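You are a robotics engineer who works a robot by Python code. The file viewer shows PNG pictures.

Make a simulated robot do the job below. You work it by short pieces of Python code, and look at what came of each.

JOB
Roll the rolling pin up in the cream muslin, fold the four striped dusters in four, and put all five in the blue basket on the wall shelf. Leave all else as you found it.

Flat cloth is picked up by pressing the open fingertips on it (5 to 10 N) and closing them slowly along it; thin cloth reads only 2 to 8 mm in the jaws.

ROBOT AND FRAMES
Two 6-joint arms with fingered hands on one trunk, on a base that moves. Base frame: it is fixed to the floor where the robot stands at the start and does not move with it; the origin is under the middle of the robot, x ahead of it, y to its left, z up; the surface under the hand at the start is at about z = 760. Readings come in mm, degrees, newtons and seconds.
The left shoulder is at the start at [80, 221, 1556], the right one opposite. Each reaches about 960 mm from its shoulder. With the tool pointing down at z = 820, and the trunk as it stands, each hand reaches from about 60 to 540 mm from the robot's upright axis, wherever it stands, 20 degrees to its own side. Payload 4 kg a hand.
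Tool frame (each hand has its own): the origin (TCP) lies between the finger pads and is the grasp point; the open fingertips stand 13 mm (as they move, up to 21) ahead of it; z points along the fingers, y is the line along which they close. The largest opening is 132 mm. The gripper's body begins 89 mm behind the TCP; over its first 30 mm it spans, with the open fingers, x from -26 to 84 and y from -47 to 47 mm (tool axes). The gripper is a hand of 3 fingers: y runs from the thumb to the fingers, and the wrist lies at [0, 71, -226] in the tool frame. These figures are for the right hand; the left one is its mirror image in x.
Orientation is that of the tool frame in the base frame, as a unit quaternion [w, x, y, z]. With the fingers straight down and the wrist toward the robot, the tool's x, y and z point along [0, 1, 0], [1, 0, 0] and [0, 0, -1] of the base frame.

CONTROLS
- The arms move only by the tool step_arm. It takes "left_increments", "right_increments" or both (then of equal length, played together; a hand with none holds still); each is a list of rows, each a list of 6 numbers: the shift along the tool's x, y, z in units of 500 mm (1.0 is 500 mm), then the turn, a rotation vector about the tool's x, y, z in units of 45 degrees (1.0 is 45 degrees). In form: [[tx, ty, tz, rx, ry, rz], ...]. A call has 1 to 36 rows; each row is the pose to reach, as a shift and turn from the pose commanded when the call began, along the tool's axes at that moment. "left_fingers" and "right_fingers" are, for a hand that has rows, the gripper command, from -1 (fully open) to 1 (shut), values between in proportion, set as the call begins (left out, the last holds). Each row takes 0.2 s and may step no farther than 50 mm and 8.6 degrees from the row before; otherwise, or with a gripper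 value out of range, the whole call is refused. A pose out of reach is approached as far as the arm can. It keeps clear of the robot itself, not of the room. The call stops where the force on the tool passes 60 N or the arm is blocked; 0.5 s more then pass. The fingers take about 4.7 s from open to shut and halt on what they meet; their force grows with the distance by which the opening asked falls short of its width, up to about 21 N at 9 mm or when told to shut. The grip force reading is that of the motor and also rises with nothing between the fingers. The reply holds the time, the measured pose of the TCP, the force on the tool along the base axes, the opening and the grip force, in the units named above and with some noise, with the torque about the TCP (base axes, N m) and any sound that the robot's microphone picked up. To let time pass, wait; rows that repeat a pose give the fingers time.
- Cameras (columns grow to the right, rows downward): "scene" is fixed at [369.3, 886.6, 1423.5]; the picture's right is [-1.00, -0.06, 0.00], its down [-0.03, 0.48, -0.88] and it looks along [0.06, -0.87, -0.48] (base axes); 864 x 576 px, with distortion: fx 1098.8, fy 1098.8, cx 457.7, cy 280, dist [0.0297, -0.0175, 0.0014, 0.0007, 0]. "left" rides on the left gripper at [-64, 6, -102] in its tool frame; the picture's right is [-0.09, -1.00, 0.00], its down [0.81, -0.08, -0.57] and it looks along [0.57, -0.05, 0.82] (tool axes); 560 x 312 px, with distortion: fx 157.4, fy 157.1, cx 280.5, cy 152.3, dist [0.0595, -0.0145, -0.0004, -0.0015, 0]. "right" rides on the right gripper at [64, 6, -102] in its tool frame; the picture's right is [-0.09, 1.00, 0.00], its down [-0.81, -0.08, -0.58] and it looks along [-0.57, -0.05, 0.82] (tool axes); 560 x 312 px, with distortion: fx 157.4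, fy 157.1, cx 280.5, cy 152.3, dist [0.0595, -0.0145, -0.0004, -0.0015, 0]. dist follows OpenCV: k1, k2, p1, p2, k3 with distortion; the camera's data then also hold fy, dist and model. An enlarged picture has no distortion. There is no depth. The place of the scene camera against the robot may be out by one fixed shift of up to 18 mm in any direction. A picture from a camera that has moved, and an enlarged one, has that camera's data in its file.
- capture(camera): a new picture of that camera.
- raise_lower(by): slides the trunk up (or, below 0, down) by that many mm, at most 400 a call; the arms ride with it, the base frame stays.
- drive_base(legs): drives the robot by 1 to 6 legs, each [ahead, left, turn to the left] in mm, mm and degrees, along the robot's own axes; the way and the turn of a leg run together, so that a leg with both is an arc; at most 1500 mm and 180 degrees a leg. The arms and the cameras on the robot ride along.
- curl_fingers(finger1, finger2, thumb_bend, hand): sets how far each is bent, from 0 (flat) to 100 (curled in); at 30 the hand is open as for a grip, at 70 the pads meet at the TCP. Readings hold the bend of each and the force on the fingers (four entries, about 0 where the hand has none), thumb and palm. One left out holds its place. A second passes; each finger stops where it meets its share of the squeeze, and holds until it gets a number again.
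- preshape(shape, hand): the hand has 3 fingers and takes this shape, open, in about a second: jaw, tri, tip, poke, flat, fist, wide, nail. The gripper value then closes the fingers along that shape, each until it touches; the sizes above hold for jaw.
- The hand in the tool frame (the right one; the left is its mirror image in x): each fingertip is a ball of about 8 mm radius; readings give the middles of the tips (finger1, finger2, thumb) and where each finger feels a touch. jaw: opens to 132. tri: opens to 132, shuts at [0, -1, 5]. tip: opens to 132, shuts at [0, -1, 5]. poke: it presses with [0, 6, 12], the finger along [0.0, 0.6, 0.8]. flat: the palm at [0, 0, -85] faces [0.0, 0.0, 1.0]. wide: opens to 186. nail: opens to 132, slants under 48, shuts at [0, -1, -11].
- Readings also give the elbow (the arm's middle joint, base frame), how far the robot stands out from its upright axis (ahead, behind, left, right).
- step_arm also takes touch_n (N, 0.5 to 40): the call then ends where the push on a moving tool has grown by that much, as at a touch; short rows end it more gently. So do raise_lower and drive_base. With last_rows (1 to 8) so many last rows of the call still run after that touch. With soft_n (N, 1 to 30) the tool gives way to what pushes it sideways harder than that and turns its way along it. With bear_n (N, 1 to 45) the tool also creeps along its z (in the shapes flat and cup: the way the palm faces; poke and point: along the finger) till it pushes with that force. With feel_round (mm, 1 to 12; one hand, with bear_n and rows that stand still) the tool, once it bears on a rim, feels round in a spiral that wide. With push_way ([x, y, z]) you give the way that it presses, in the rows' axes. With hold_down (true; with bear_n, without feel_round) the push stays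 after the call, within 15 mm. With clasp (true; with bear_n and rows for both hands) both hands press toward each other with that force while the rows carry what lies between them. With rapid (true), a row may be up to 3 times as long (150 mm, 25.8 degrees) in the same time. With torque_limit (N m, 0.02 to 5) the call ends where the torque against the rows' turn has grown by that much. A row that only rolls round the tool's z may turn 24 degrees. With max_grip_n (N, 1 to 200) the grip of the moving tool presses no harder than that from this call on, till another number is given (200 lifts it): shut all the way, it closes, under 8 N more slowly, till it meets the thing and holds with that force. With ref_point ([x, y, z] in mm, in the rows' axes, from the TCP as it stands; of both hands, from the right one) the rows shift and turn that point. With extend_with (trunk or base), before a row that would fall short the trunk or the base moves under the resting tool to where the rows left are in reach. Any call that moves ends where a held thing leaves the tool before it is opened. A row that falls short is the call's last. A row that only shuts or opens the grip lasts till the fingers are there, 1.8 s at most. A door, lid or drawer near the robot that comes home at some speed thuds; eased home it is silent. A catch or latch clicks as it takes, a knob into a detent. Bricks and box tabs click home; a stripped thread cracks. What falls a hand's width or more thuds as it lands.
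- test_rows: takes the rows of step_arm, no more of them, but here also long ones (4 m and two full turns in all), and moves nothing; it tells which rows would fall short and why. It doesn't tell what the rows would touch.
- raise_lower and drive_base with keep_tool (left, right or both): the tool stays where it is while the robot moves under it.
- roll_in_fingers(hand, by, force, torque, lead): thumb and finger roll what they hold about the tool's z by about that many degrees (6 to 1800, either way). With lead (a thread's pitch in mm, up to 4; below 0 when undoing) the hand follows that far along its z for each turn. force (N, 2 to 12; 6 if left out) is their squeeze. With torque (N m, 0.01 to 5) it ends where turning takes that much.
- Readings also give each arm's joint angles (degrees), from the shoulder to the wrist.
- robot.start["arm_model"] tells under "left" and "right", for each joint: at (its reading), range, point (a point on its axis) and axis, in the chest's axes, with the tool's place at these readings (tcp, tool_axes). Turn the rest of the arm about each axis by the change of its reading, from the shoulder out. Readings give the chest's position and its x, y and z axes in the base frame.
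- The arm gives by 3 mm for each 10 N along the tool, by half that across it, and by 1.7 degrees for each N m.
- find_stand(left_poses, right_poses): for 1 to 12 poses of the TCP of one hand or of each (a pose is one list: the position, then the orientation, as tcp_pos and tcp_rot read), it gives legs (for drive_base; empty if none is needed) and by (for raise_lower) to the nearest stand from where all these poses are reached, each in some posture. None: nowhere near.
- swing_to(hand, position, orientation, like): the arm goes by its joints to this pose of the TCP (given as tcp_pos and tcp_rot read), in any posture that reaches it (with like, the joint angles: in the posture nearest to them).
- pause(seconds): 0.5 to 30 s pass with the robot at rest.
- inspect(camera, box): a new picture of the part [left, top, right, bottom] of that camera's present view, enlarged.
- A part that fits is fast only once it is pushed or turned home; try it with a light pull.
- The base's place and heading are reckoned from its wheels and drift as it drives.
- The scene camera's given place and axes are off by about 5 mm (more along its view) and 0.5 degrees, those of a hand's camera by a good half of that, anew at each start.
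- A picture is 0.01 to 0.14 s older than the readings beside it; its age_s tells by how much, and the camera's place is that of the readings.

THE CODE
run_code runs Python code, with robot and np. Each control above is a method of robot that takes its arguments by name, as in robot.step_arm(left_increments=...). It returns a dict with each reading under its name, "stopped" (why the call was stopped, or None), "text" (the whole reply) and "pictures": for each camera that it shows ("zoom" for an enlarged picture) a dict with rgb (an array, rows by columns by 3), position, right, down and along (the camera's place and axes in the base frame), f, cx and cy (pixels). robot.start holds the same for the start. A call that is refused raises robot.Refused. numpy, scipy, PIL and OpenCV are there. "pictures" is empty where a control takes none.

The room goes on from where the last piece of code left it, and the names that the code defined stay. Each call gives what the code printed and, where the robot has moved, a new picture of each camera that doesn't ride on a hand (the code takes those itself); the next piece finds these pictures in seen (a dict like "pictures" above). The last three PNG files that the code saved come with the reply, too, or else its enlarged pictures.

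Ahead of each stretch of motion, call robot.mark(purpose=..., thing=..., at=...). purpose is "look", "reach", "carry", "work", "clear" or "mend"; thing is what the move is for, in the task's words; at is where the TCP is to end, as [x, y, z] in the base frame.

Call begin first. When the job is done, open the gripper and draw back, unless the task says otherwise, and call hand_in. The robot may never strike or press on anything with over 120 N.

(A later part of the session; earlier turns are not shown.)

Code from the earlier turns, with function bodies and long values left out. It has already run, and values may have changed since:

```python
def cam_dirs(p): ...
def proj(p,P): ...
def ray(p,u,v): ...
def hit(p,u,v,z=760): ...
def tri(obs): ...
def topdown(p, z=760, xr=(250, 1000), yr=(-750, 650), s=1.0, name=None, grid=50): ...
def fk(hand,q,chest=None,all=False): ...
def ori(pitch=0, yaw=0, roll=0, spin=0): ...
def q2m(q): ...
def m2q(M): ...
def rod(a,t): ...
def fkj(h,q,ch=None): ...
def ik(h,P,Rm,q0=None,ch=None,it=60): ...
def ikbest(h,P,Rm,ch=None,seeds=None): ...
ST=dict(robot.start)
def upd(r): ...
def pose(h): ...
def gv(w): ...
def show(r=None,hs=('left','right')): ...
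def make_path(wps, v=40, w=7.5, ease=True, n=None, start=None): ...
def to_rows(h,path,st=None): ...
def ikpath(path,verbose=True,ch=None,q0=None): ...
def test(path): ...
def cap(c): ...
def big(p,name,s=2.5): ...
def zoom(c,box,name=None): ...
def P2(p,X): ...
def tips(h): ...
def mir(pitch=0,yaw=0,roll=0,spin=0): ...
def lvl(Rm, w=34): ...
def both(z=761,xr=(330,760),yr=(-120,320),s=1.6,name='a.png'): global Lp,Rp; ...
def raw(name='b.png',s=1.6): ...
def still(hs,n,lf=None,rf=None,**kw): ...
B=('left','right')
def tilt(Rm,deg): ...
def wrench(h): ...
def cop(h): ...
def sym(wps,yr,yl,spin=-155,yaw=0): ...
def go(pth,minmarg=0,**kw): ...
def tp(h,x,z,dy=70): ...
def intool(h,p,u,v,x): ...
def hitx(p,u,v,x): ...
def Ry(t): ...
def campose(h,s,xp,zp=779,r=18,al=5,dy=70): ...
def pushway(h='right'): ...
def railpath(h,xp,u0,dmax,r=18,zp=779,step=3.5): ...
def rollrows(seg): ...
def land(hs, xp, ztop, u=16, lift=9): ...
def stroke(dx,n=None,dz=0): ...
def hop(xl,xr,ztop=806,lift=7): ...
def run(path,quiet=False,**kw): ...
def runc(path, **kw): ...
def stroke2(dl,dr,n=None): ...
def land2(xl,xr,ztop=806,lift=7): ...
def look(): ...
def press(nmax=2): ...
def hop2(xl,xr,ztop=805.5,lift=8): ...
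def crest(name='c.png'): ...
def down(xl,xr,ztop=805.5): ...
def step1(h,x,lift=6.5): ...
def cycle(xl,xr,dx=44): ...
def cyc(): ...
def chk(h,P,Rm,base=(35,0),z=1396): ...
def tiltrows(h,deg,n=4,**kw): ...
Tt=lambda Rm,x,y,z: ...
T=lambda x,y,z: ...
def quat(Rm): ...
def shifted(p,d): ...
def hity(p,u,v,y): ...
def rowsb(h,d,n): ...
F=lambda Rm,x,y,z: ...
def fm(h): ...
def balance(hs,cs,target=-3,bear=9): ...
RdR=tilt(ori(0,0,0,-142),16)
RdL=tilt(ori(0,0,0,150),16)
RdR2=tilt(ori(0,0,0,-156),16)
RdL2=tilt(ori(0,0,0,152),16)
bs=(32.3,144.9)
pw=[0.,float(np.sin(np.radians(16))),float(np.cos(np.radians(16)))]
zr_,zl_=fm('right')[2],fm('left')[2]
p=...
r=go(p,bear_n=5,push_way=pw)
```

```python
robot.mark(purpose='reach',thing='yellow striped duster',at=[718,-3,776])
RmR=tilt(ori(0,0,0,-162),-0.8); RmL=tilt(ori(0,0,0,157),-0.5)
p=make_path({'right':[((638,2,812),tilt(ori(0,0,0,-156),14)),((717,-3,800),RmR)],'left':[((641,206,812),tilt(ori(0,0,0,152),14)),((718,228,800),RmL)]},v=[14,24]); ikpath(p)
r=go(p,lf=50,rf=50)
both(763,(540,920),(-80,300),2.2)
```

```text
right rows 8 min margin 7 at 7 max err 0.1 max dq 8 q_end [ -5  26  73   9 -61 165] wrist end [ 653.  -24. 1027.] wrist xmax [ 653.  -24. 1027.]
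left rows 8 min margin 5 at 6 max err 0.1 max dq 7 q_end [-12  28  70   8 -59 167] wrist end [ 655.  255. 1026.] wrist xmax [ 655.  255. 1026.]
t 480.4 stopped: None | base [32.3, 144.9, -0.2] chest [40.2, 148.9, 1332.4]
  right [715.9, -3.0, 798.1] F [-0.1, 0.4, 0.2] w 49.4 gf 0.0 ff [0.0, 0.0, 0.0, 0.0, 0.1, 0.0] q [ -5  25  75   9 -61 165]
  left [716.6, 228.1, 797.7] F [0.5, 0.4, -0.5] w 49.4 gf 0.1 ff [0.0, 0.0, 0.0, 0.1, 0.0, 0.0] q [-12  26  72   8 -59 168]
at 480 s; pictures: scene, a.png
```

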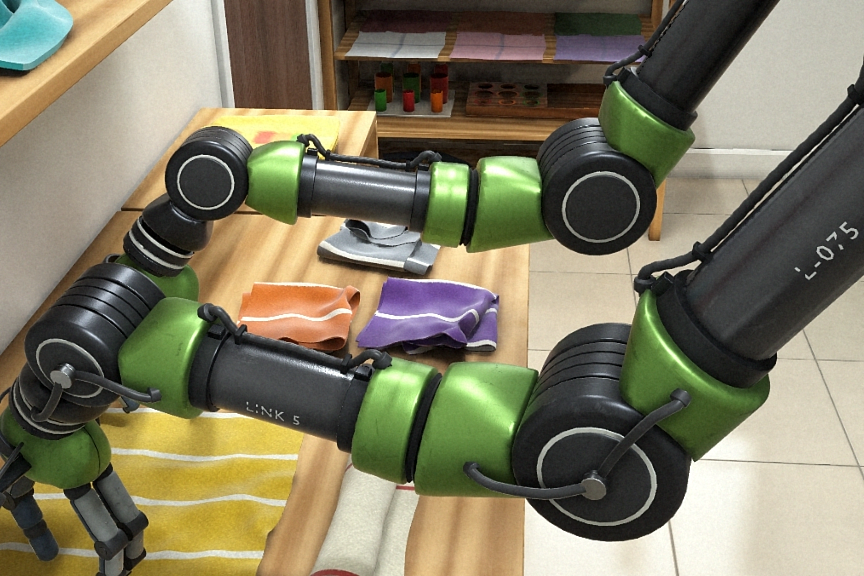

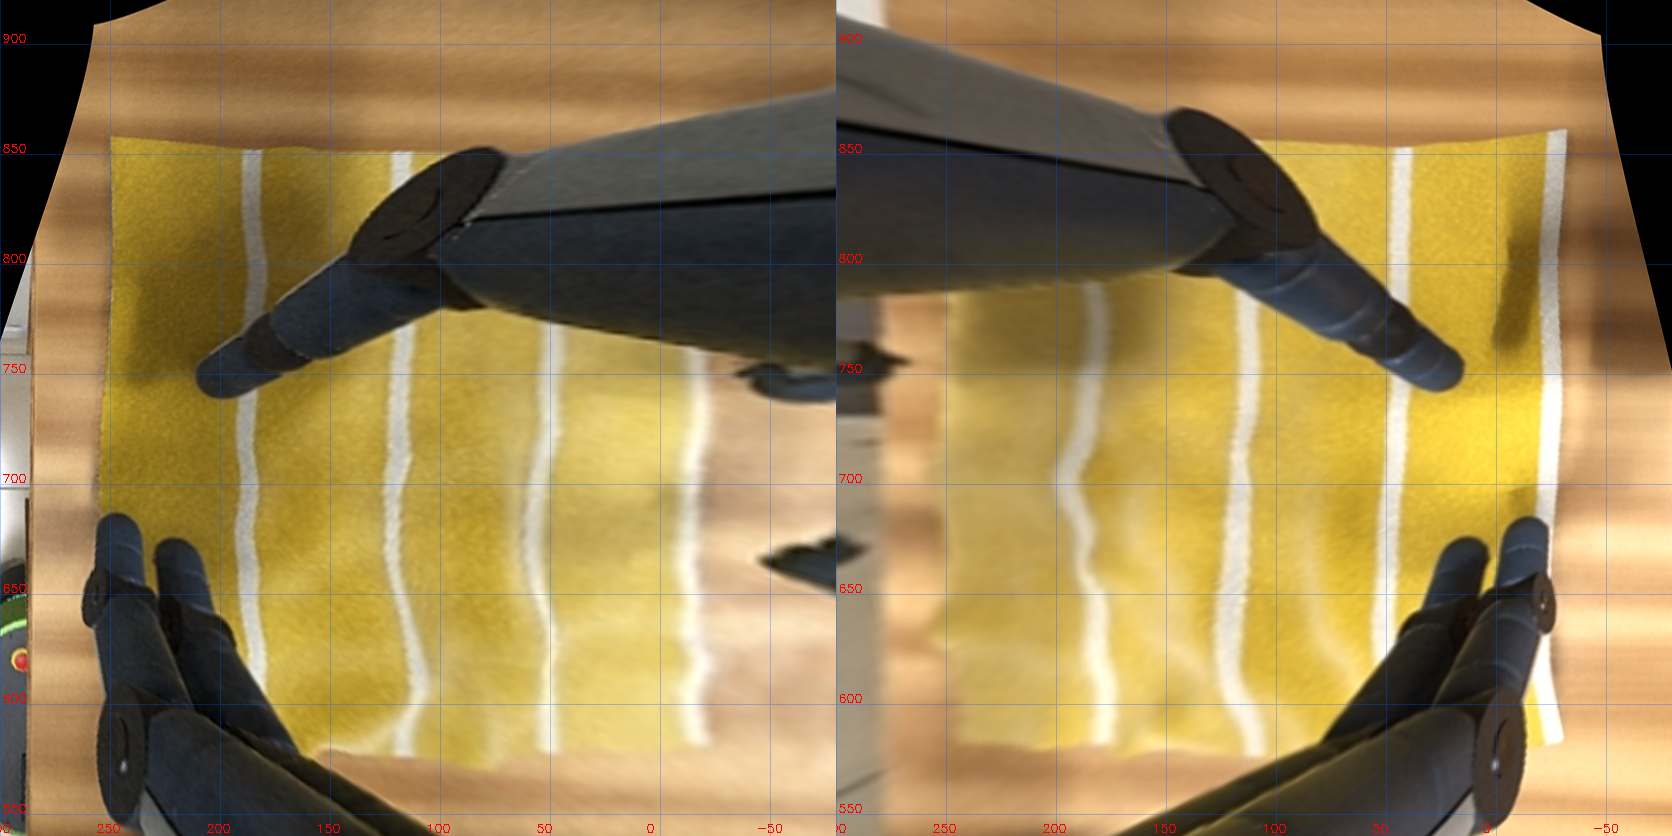

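```python
p=make_path({'right':[((720.5,-2,786),RmR),((720.5,-2,776.5),RmR)],'left':[((718.5,226,786),RmL),((718.5,226,776.5),RmL)]},v=10,ease=False)
r=go(p,quiet=True); Z0={h:wrench(h) for h in B}
r=still(B,5,bear_n=9); cs={h:cop(h) for h in B}; print(cs)
cs=balance(B,cs)
if max(abs(cs[h]['y']+3) for h in B)<18:
    r=still(B,7,lf=0,rf=0,bear_n=9,max_grip_n=12); print(ST['left_fingertips'],ST['right_fingertips'])
both(763,(540,920),(-80,300),2.2); raw()
```

```text
t 483.1 stopped: None | base [32.2, 144.9, -0.2] chest [37.7, 149.1, 1332.5]
  left [719.4, 225.9, 774.5] F [-0.7, -0.4, 8.4] w 50.7 gf 0.1 ff [0.1, 0.1, 0.0, 0.0, 0.1, 0.0] q [-12  27  66   8 -55 167]
  right [721.7, -1.9, 775.2] F [-0.7, 0.1, 10.2] w 49.6 gf 0.1 ff [0.1, 0.0, 0.0, 0.0, 0.0, 0.1] q [ -5  26  69  10 -56 164]
{'left': {'f': array([ 1.3,  1.2, -8.7]), 'm': array([-0.101, -0.033, -0.04 ]), 'y': np.float64(9.8), 'x': np.float64(-5.8)}, 'right': {'f': array([ -0.6,   1. , -10.3]), 'm': array([ 0.07 ,  0.044, -0.02 ]), 'y': np.float64(-8.1), 'x': np.float64(5.1)}}
t 487.8 stopped: None | base [32.2, 144.9, -0.2] chest [38.2, 148.9, 1332.5]
  left [720.6, 224.2, 772.9] F [1.5, -3.3, 8.3] w 5.8 gf 11.4 ff [0.0, 0.0, 0.1, 0.0, 0.0, 0.0] q [-12  27  66   9 -54 167]
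  right [721.9, -0.9, 774.5] F [0.2, 2.6, 9.5] w 5.2 gf 12.6 ff [0.0, 0.1, 0.0, 0.0, 0.0, 0.0] q [ -6  26  69  10 -56 165]
[[-11.6, -1.4, 2.8], [12.5, -0.4, 2.3], [0.0, -16.2, 1.7]] [[12.4, 1.8, 4.9], [-12.0, 2.3, 4.3], [0.3, -16.3, 3.3]]
at 488 s; pictures: scene, a.png, b.png
```

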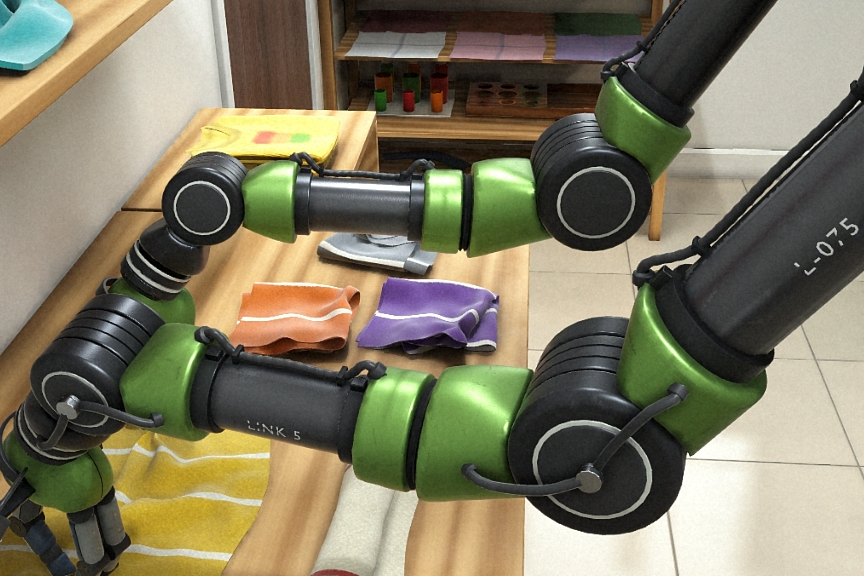

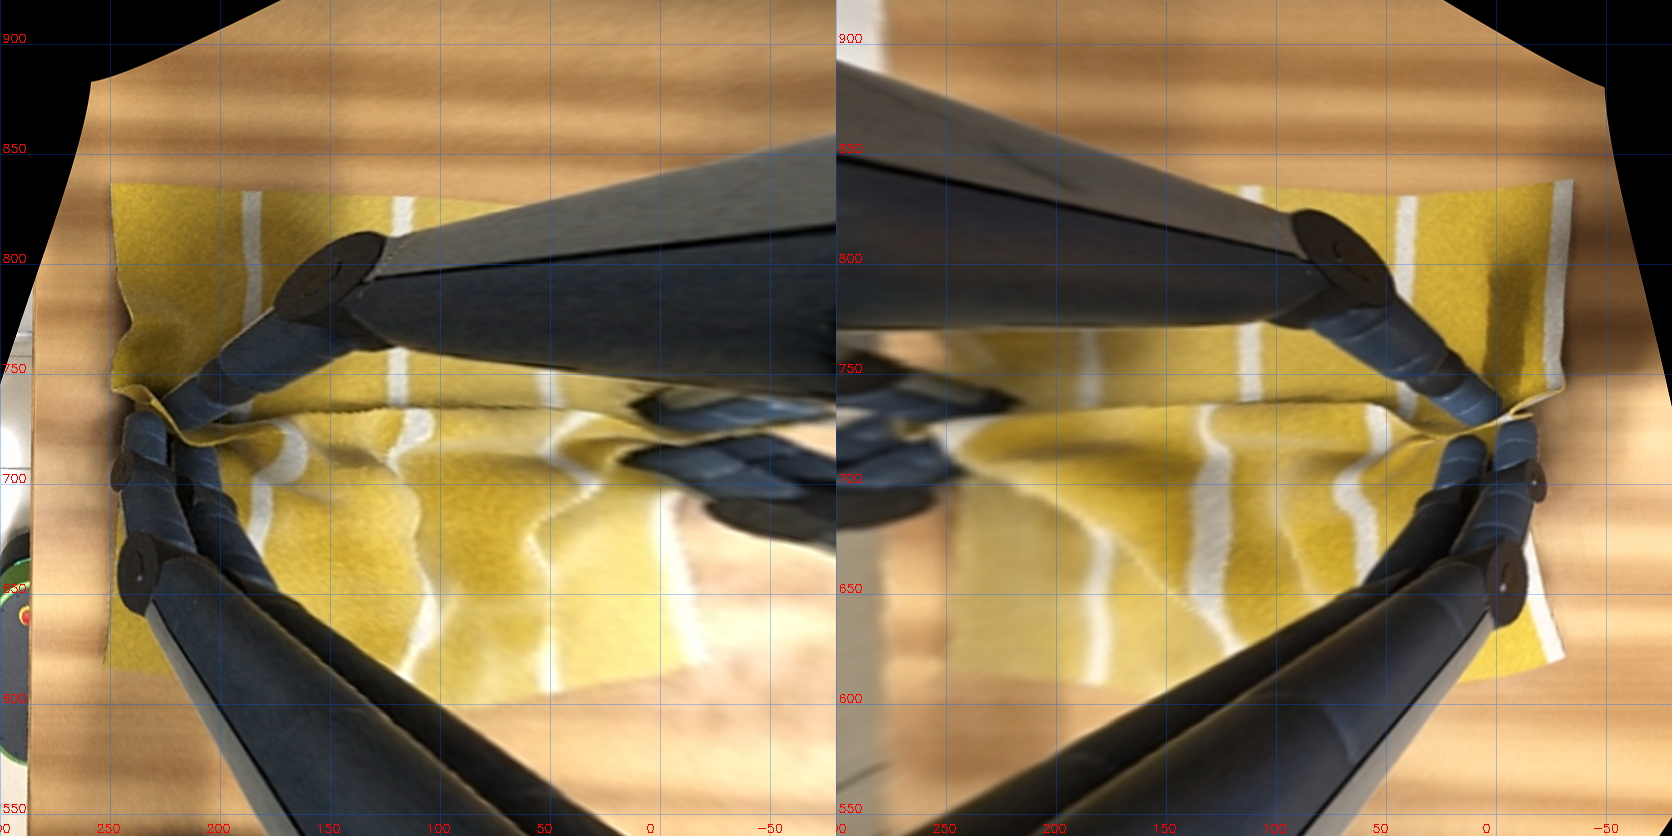

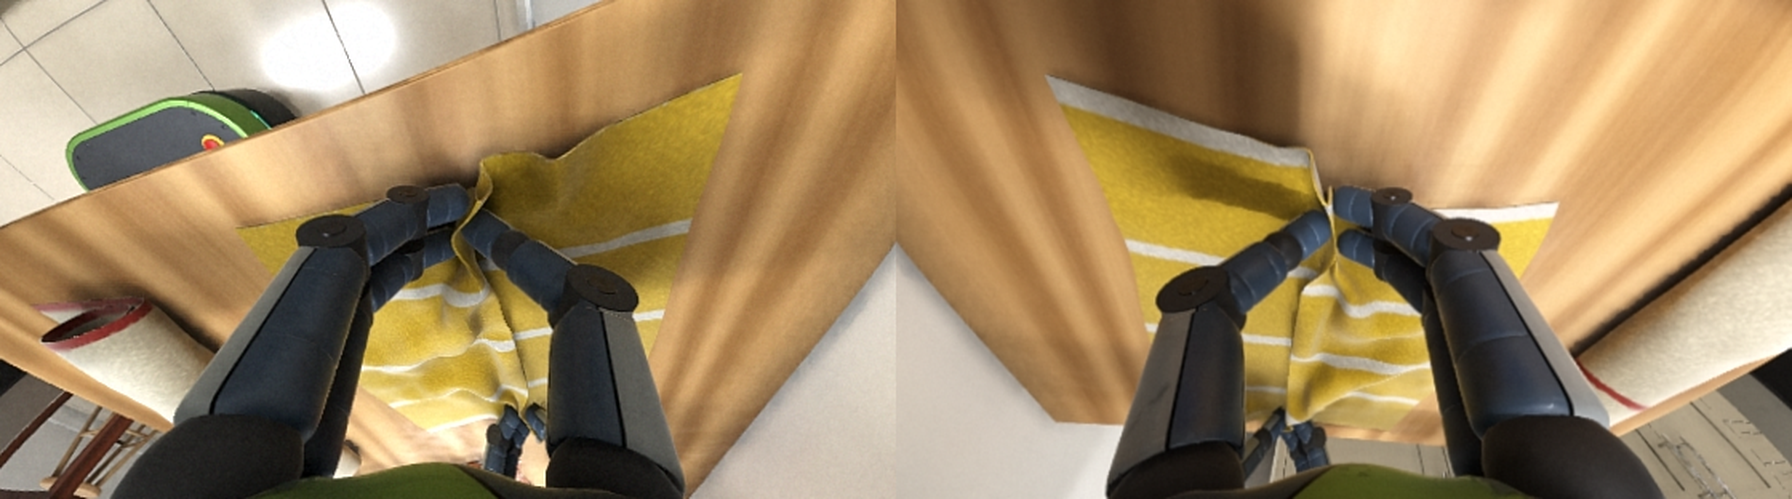

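```python
robot.mark(purpose='work',thing='yellow striped duster',at=[745,-5,908])
RRh=ori(16,0,0,-155); RLh=ori(16,0,0,153)
p=make_path({'right':[((723,1,800),ori(1,0,0,-161)),((748,-3,912),RRh)],'left':[((722,222,800),ori(1,0,0,156)),((748,217,912),RLh)]},v=[10,22]); ikpath(p)
r=runc(p); show(r)
both(761,(600,880),(-80,300),2.2); raw()
zs=zoom('scene',[0,330,330,576],'c.png')
```

```text
right rows 10 min margin 7 at 0 max err 0.1 max dq 4 q_end [ -5  24  90  14 -61 156] wrist end [ 624.  -33. 1111.] wrist xmax [ 656.  -22. 1002.]
left rows 10 min margin 6 at 0 max err 0.1 max dq 4 q_end [-13  25  88   7 -59 163] wrist end [ 625.  249. 1111.] wrist xmax [ 655.  252. 1001.]
t 490.3 stopped: None | base [32.3, 144.9, -0.2] chest [40.4, 148.8, 1332.4]
  left [747.7, 218.3, 905.8] F [0.3, 0.3, -0.1] w 4.5 gf 12.2 ff [0.0, 0.0, 0.0, 0.1, 0.1, 0.0] q [-13  25  89   7 -60 163]
  right [748.2, -3.8, 907.3] F [0.6, -0.1, 0.0] w 5.0 gf 11.4 ff [0.0, 0.0, 0.0, 0.1, 0.1, 0.0] q [ -5  23  91  14 -62 156]
at 491 s; pictures: scene, a.png, b.png, c.png
```

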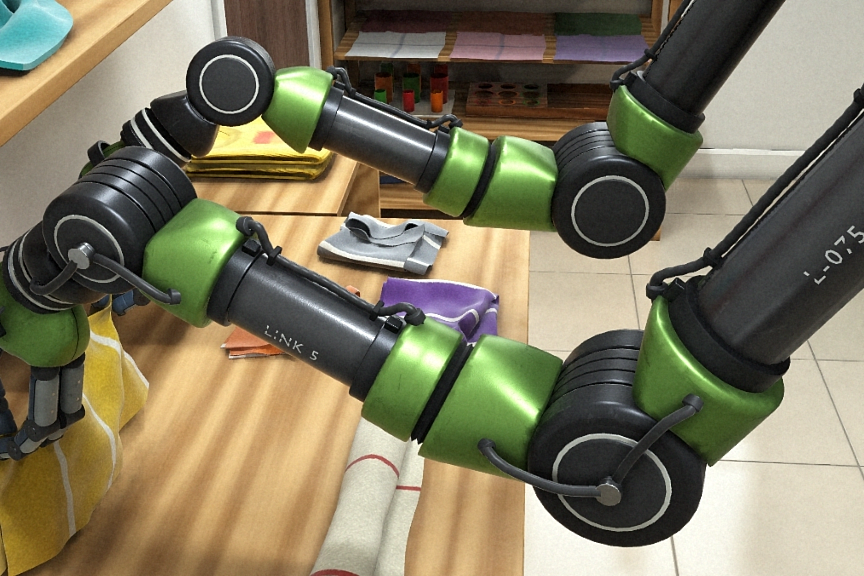

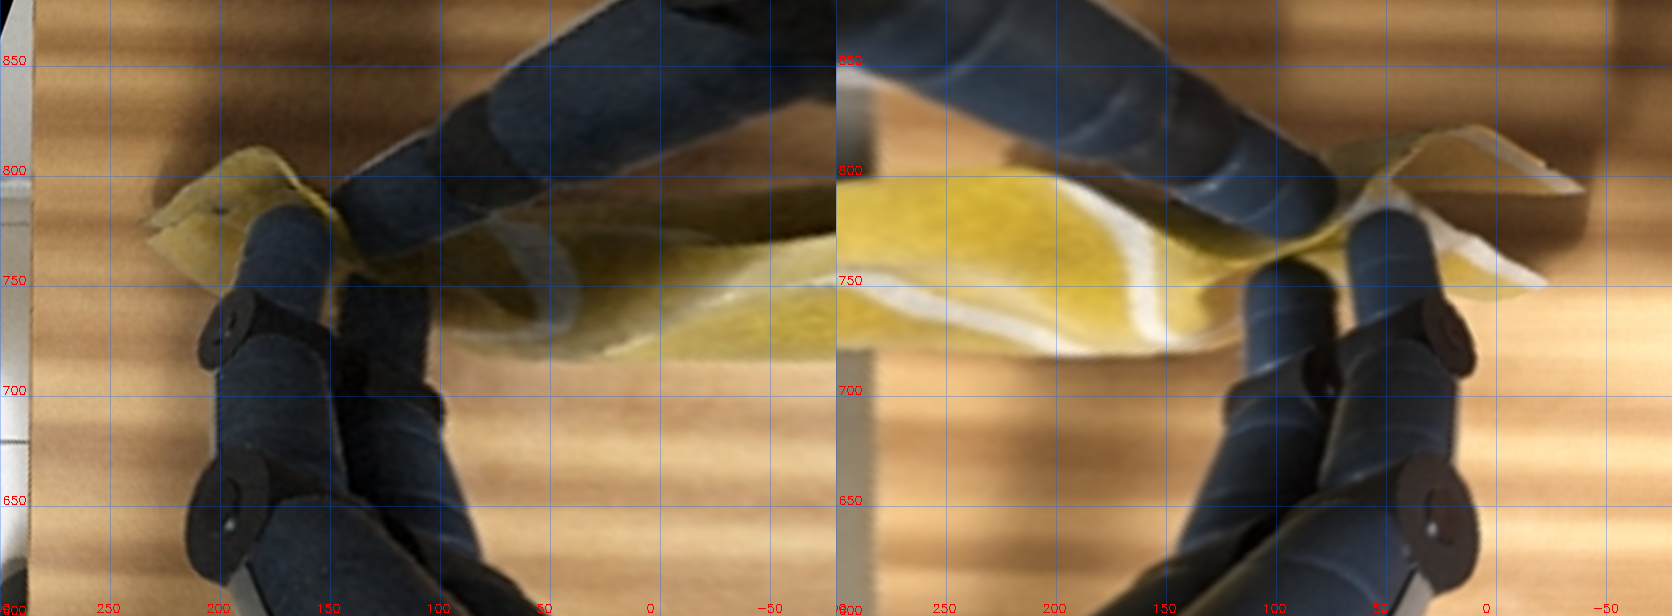

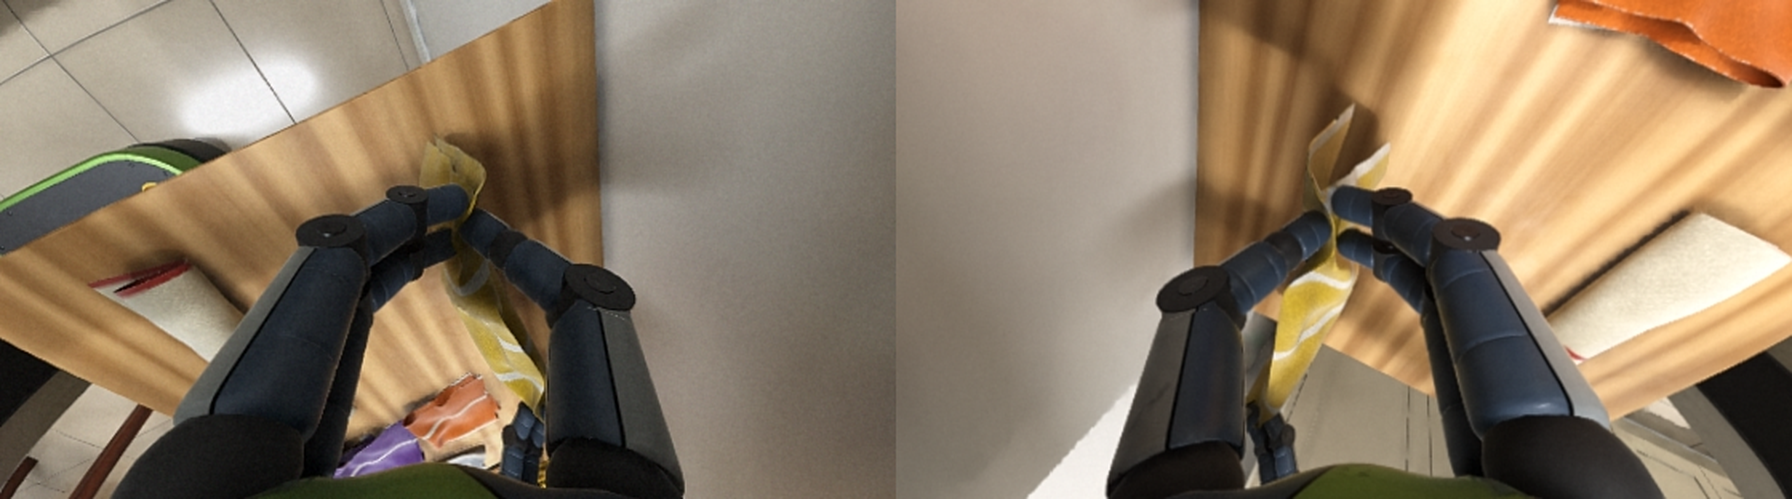

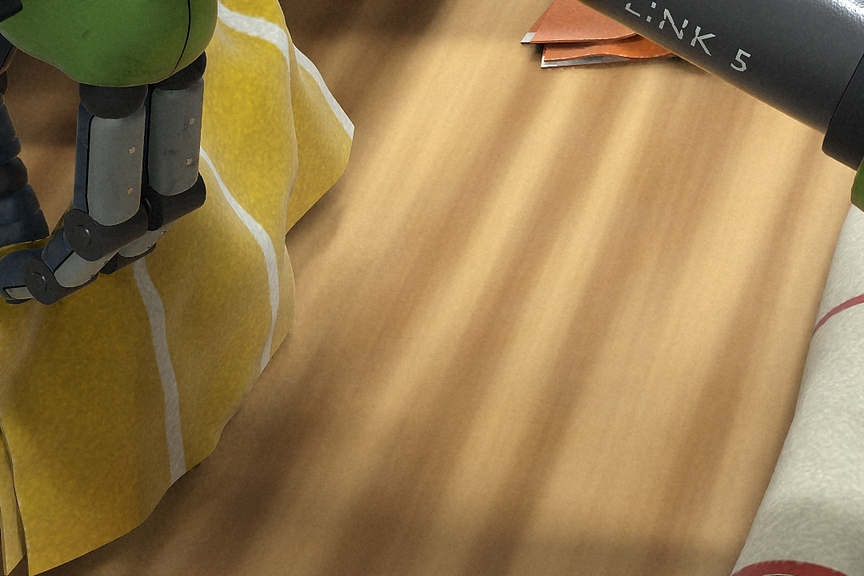

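```python
robot.mark(purpose='work',thing='yellow striped duster',at=[580,-8,790])
RRl=ori(8,0,0,-152); RLl=ori(8,0,0,150)
wp=[(738,896),(695,878),(630,832),(580,790)]
p=make_path({'right':[((x,-8,z),R_) for (x,z),R_ in zip(wp,(RRh,RRh,ori(12,0,0,-154),RRl))],'left':[((x,216,z),R_) for (x,z),R_ in zip(wp,(RLh,RLh,ori(12,0,0,152),RLl))]},v=[12,20,22,18]); ikpath(p)
r=runc(p); show(r)
both(763,(520,780),(-80,300),2.2); raw()
zs=zoom('scene',[60,360,400,576],'c.png')
```

```text
right rows 13 min margin 16 at 4 max err 0.1 max dq 3 q_end [ -5  -1 105  16 -60 153] wrist end [ 487.  -41. 1005.] wrist xmax [ 624.  -35. 1104.]
left rows 13 min margin 6 at 7 max err 0.1 max dq 3 q_end [-17   2 102   7 -57 165] wrist end [ 488.  251. 1005.] wrist xmax [ 625.  249. 1104.]
t 494.7 stopped: None | base [32.3, 144.9, -0.2] chest [38.8, 148.9, 1332.4]
  left [580.4, 215.5, 789.4] F [0.9, -0.2, 0.1] w 4.5 gf 11.7 ff [0.0, 0.1, 0.0, 0.1, 0.1, 0.0] q [-18   1 103   7 -57 165]
  right [579.8, -7.5, 789.0] F [0.3, -0.3, 0.5] w 5.0 gf 12.0 ff [0.0, 0.0, 0.0, 0.0, 0.0, 0.0] q [ -5  -1 106  16 -60 153]
at 495 s; pictures: scene, a.png, b.png, c.png
```

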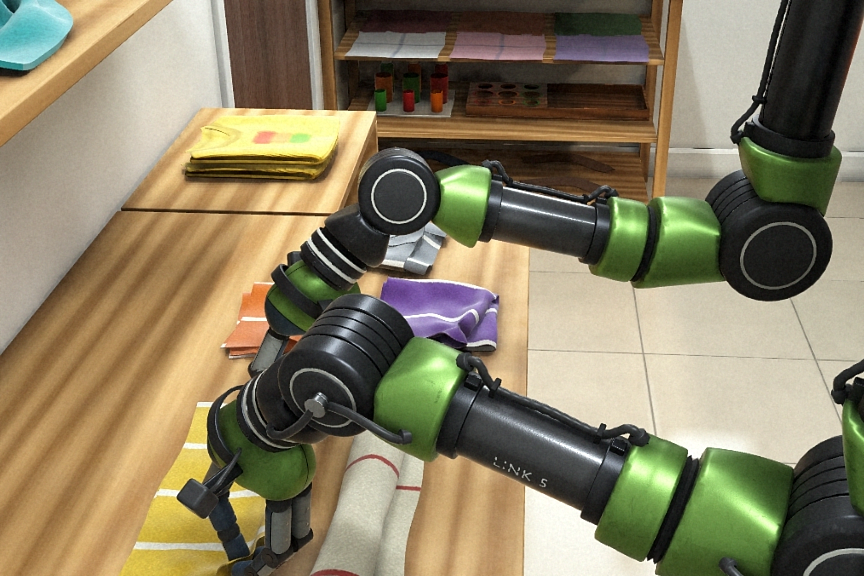

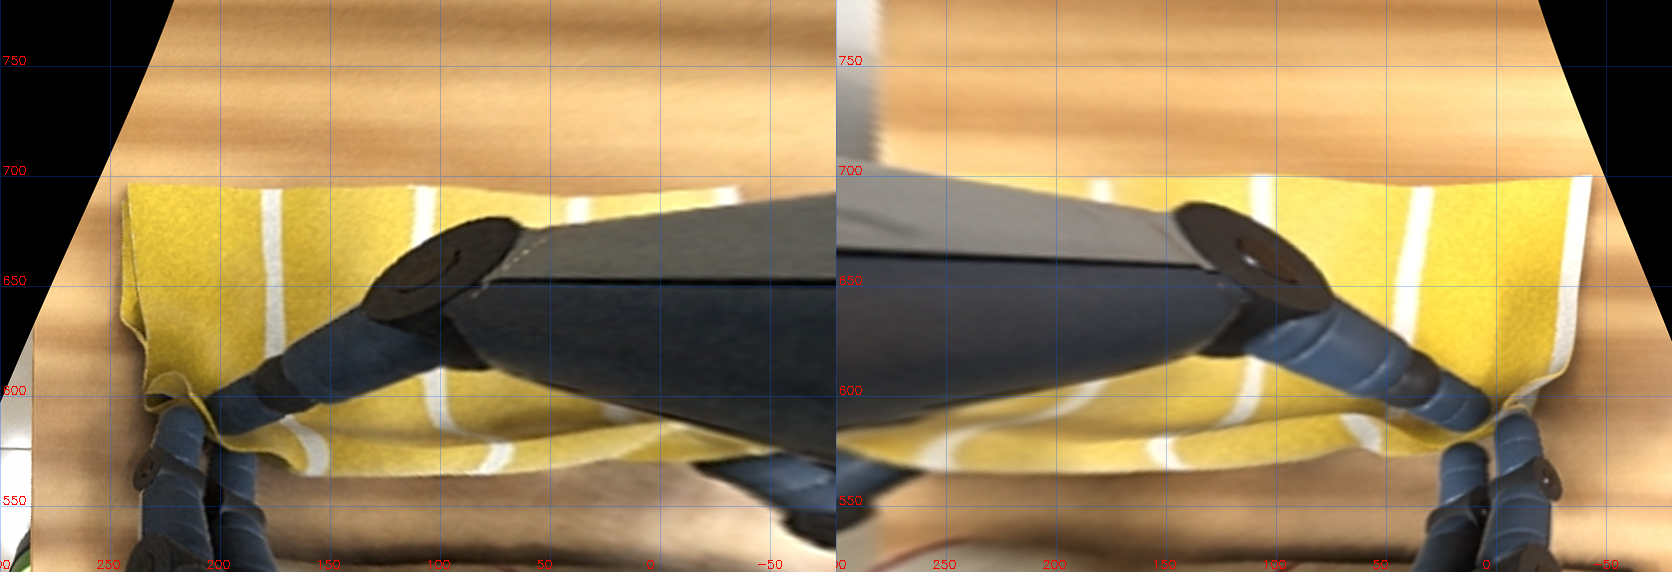

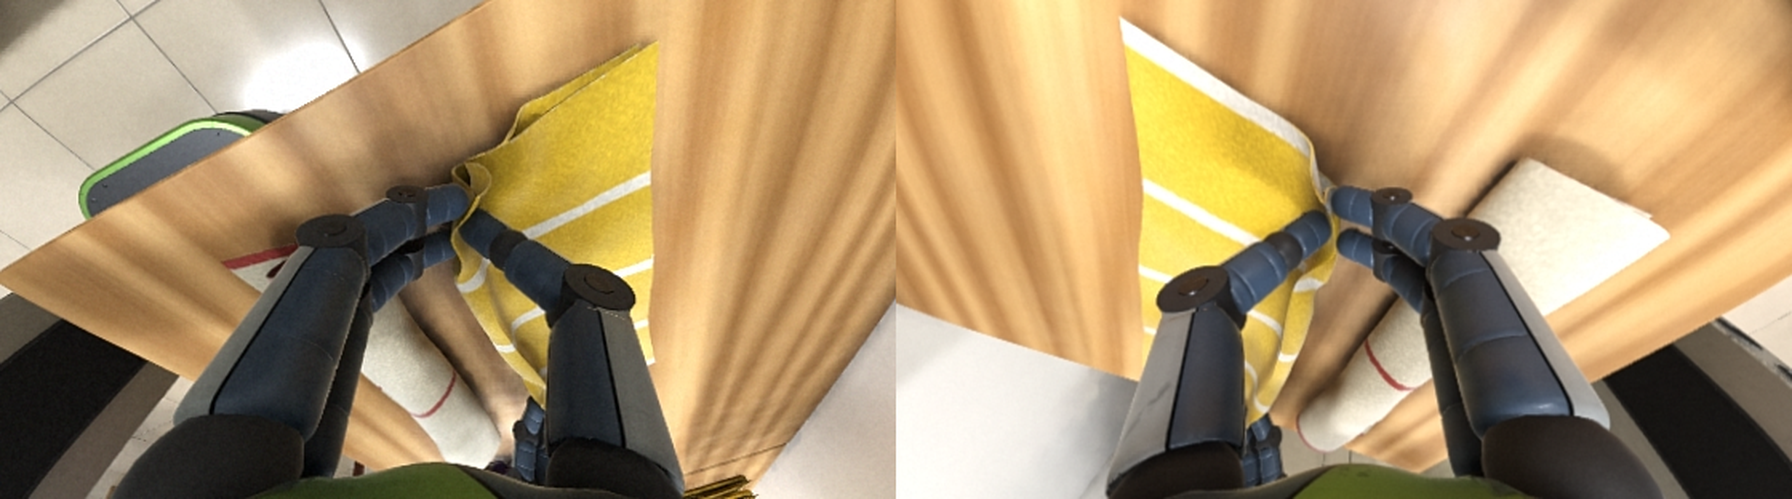

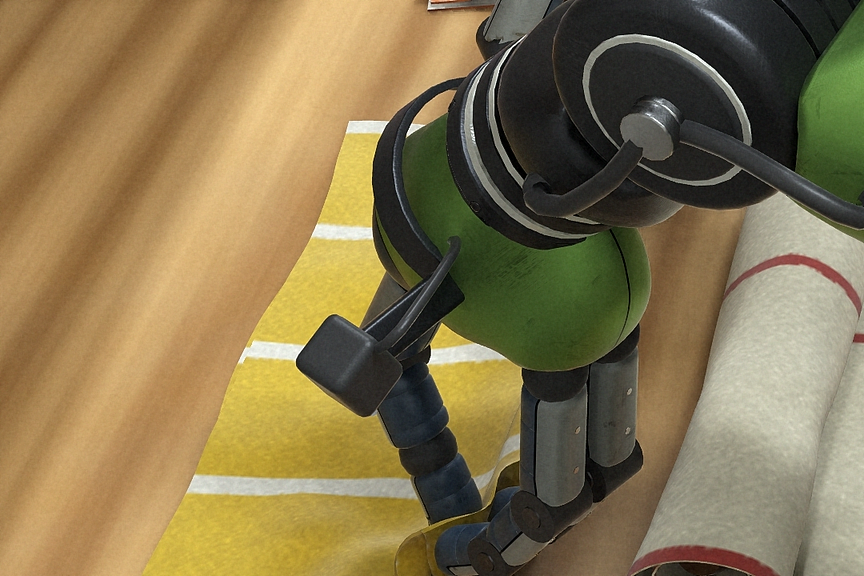

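```python
robot.mark(purpose='clear',thing='yellow striped duster',at=[578,-8,830])
p=make_path({'right':[((580,-8,794),RRl),((578,-8,830),RRl)],'left':[((580,216,794),RLl),((578,216,830),RLl)]},v=[1.8,14],ease=False)
r=go(p,lf=24,rf=24,quiet=True)
robot.mark(purpose='reach',thing='yellow striped duster',at=[626,102,777])
RM=tilt(ori(0,0,0,-90),0.1)
p=make_path({'right':[((605,50,832),ori(4,0,0,-120)),((626,102,815),RM)],'left':[((590,320,870),ori(8,0,0,140)),((600,400,885),ori(10,0,0,130))]},v=30); ikpath(p)
r=go(p,rf=46)
both(765,(520,760),(-80,280),2.4)
```

```text
right rows 11 min margin 19 at 0 max err 0.0 max dq 6 q_end [-12  23  80  39 -93 107] wrist end [ 626.   31. 1040.] wrist xmax [ 626.   31. 1040.]
left rows 11 min margin 8 at 0 max err 0.1 max dq 5 q_end [ 12   8 110  36 -87 124] wrist end [ 516.  454. 1099.] wrist xmax [ 516.  454. 1099.]
t 499.2 stopped: None | base [32.3, 144.9, -0.2] chest [39.7, 149.8, 1332.4]
  right [625.4, 102.4, 814.9] F [-0.8, -0.2, 0.3] w 45.8 gf 0.0 ff [0.0, 0.0, 0.0, 0.0, 0.1, 0.0] q [-12  22  81  39 -93 107]
  left [599.7, 400.3, 885.6] F [0.7, -0.3, 0.0] w 24.4 gf 0.0 ff [0.0, 0.0, 0.0, 0.0, 0.0, 0.0] q [ 12   8 112  36 -88 124]
at 499 s; pictures: scene, a.png
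```

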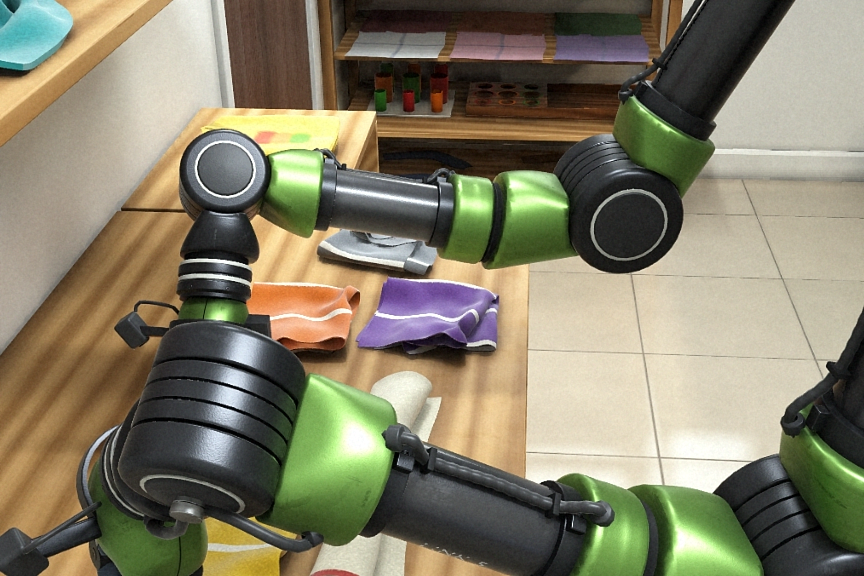

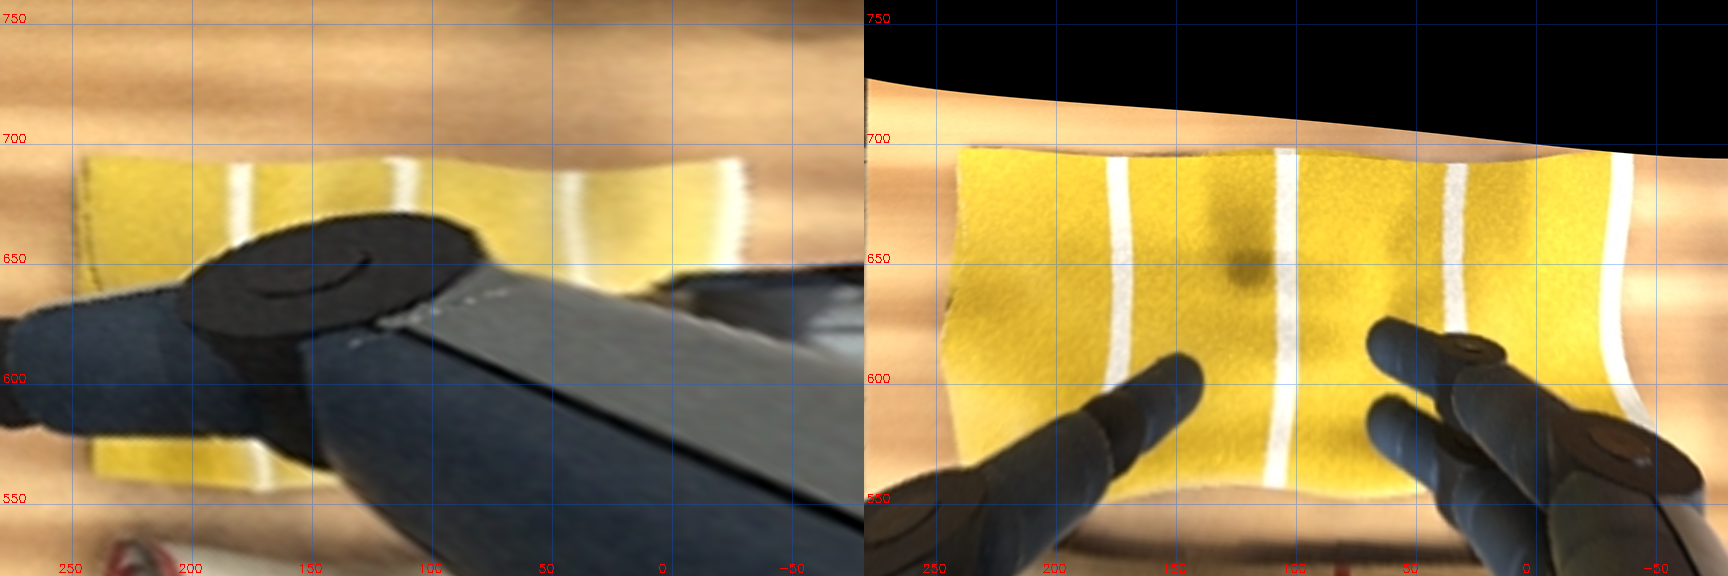

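```python
print(pose('right'), pose('left'))
p=cap('scene'); big(p,'a.png')
p=cap('right'); big(p,'b.png')
```

```text
(array([625.4, 102.4, 814.9]), array([[ 0.99999   ,  0.00199198,  0.00400396],
       [ 0.00200798, -0.99999   , -0.00399596],
       [ 0.00399596,  0.00400396, -0.999984  ]])) (array([599.7, 400.3, 885.6]), array([[-0.7545476 , -0.63247377,  0.17502812],
       [-0.64121477,  0.7673149 ,  0.00845284],
       [-0.13964788, -0.10585255, -0.98452715]]))
at 499 s; pictures: b.png
```

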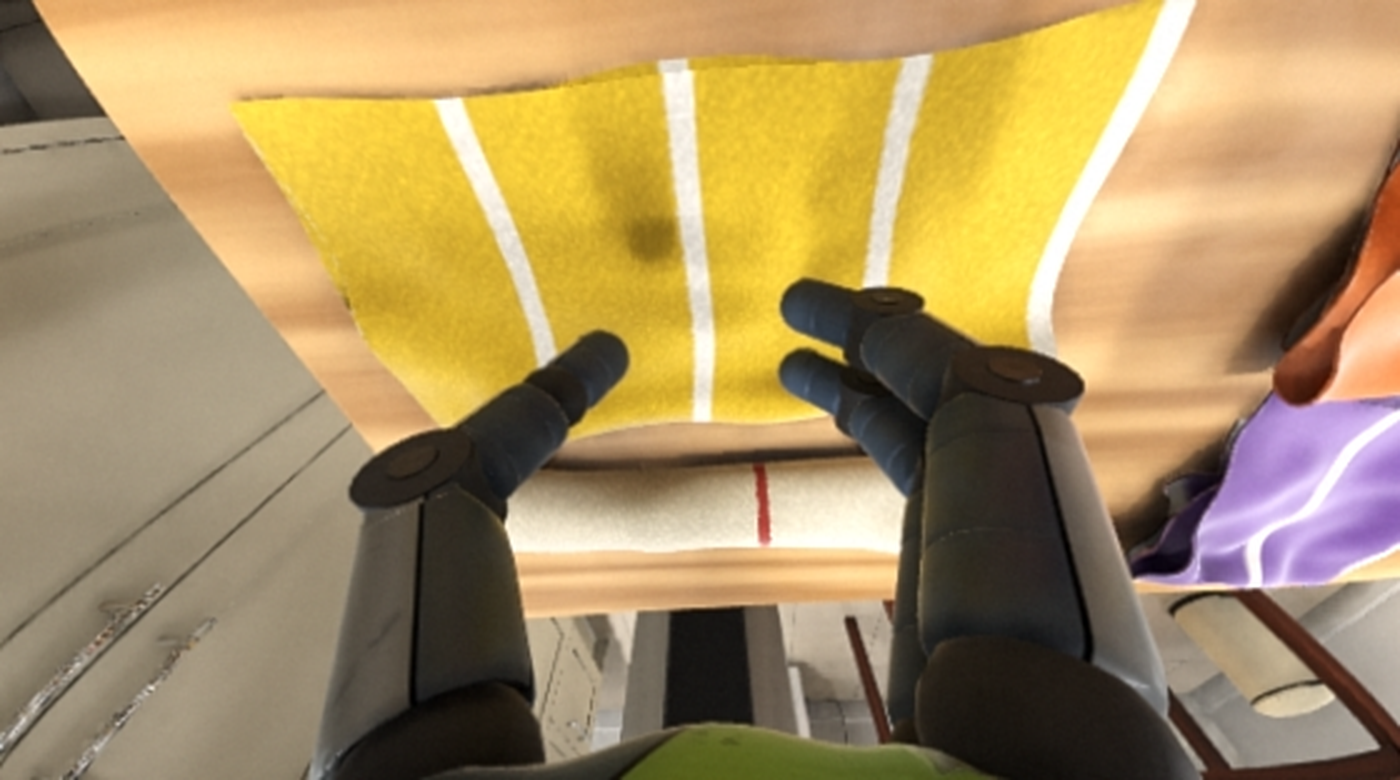

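View a.png

```text
The path a.png is not an absolute path, it should start with `/`. Maybe you meant /a.png?
```

```python
p=cap('scene'); big(p,'s.png',1.6)
Rlay=ori(0,0,22,-90)
pth=make_path({'right':[((626,101,777),RM),((626,110,850),RM),((626,150,915),RM),((628,120,880),ori(0,0,10,-90)),((630,40,815),Rlay),((630,-20,792),Rlay)]},v=30)
ikpath(pth)
print(robot.test_rows(right_increments=to_rows('right',pth['right'][:36]))['text'][:600])
print(ST['right_joint angles'], ST['chest position'])
```

```text
right rows 16 min margin 15 at 15 max err 0.1 max dq 7 q_end [  11   23   68   62 -100   86] wrist end [ 630. -170.  975.] wrist xmax [ 630. -141.  984.]
every row is in reach
right fingertips at the last pose, as now bent (base frame): [[643.0, -47.0, 775.0], [619.0, -47.0, 775.0], [631.0, 11.0, 800.0]]
[-11.9, 22.1, 0.0, 81.4, 38.9, -92.9, 107.2] [39.7, 149.8, 1332.4]
at 499 s; pictures: scene, s.png
```

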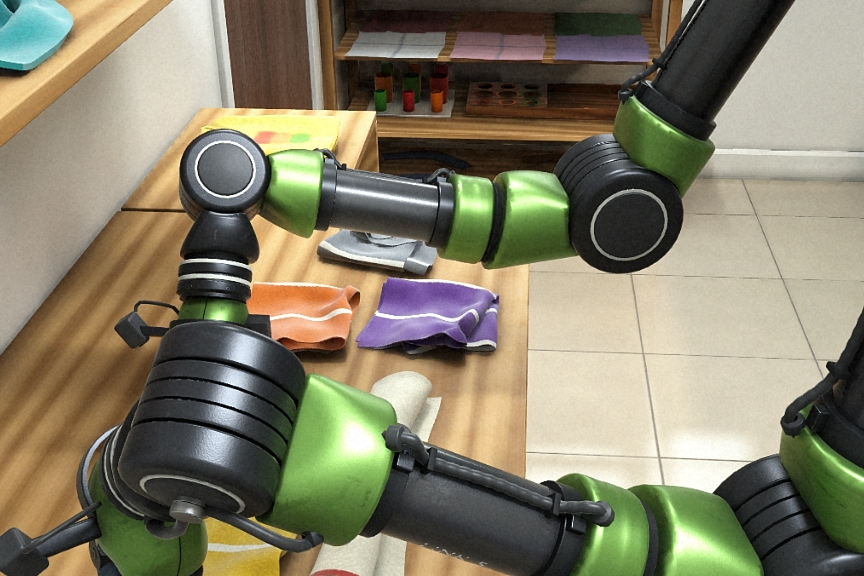

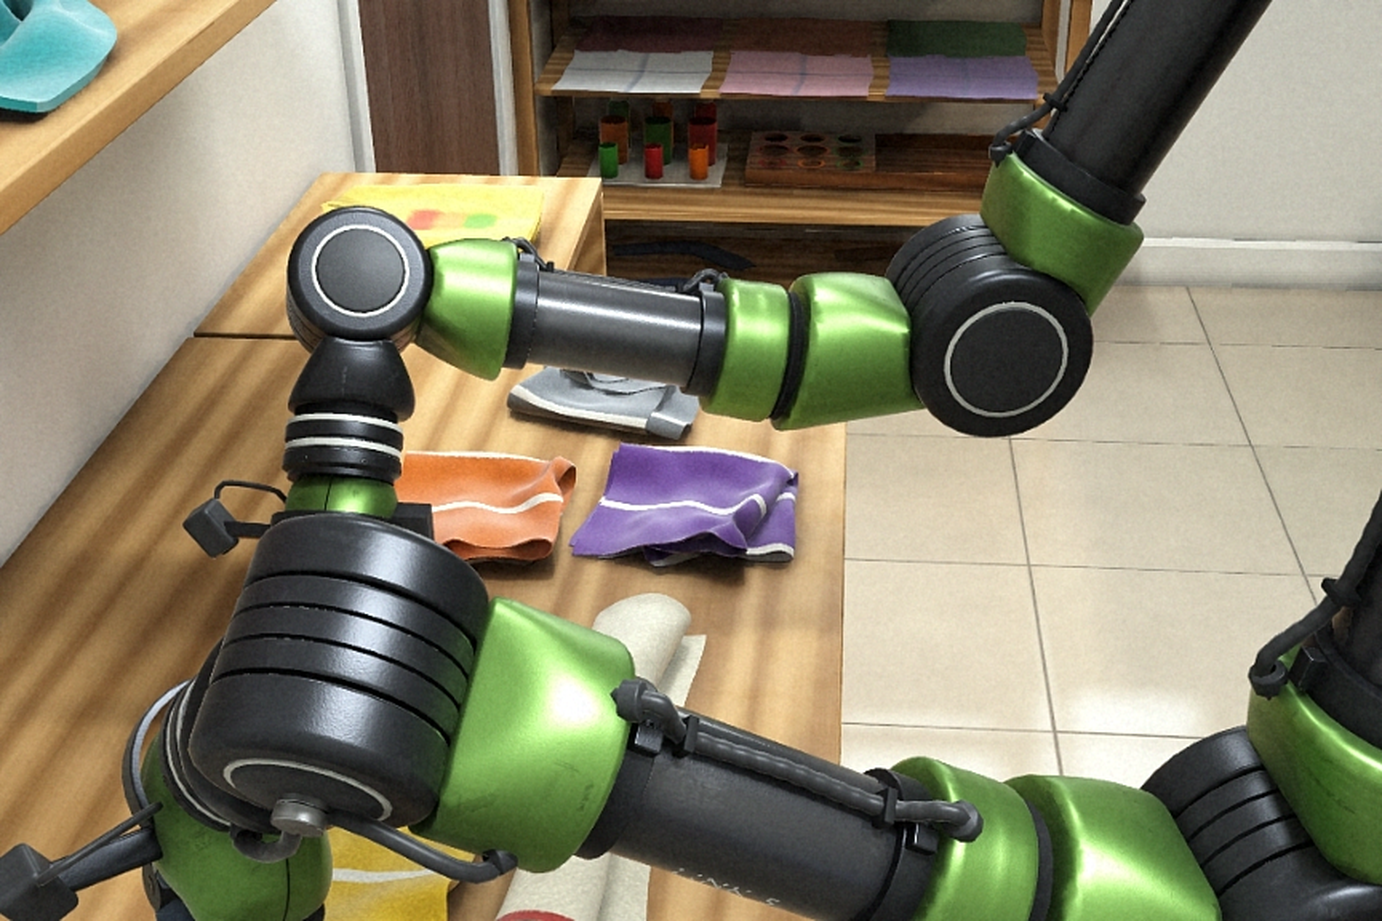

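```python
robot.mark(purpose='reach',thing='yellow striped duster',at=[626,101,775])
r=go(make_path({'right':[((626,101,778),RM)]},v=20),quiet=True)
Z0={h:wrench(h) for h in B}
r=still(['right'],5,bear_n=9)
cs={'right':cop('right')}; print(cs,tips('right').round(1))
cs=balance(['right'],cs)
```

```text
t 502.0 stopped: None | base [32.2, 144.9, -0.2] chest [38.1, 149.7, 1332.5]
  right [626.2, 100.6, 776.0] F [-2.0, -0.5, 9.5] w 45.4 gf 0.0 ff [0.0, 0.0, 0.1, 0.0, 0.1, 0.0] q [-12  22  75  39 -88 103]
{'right': {'f': array([-1.6,  0.4, -8.9]), 'm': array([-0.28, -0.04,  0.03]), 'y': np.float64(30.9), 'x': np.float64(-2.2)}} [[637.9  70.  770.9]
 [614.5  70.  771.2]
 [626.4 133.3 772. ]]
tilted {'right': -0.8474999999999999} {'right': {'f': array([-1.4,  0.3, -7.6]), 'm': array([ 0.14 , -0.1  , -0.041]), 'y': np.float64(-18.9), 'x': np.float64(-10.7)}}
at 503 s; pictures: scene
```

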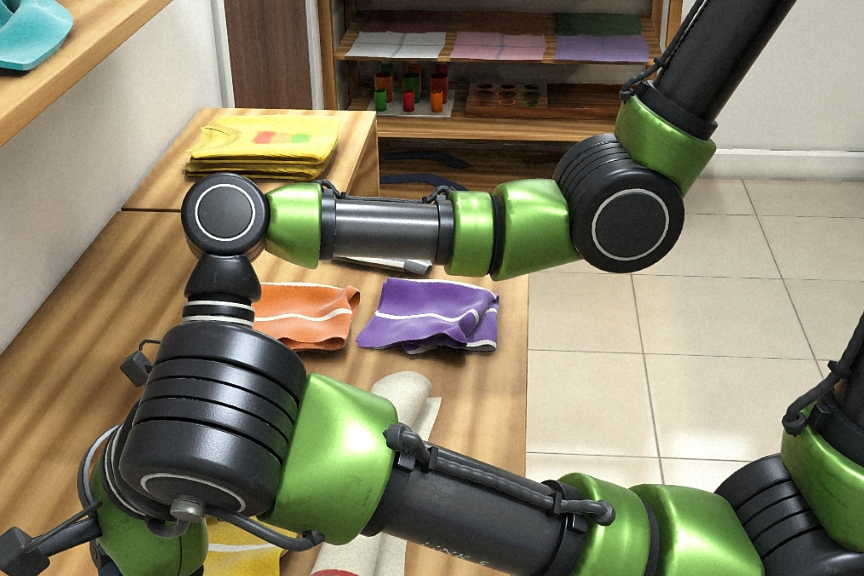

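```python
robot.mark(purpose='work',thing='yellow striped duster',at=[626,101,776])
r=upd(robot.step_arm(right_increments=[[0,0,0,0.25/45,0,0]]*7,right_fingers=gv(0),bear_n=9,max_grip_n=10)); show(r,['right'])
print(tips('right').round(1))
p=cap('right'); big(p,'b.png')
```

```text
t 505.3 stopped: None | base [32.3, 144.9, -0.2] chest [38.5, 149.9, 1332.5]
  right [627.5, 101.7, 776.4] F [0.0, -1.3, 8.8] w 2.9 gf 0.0 ff [0.0, 0.1, 0.0, 0.1, 0.0, 0.0] q [-12  22  75  38 -88 103]
[[639.2  91.9 769.8]
 [615.7  93.3 770.5]
 [627.7 115.  772.1]]
at 505 s; pictures: scene, b.png
```

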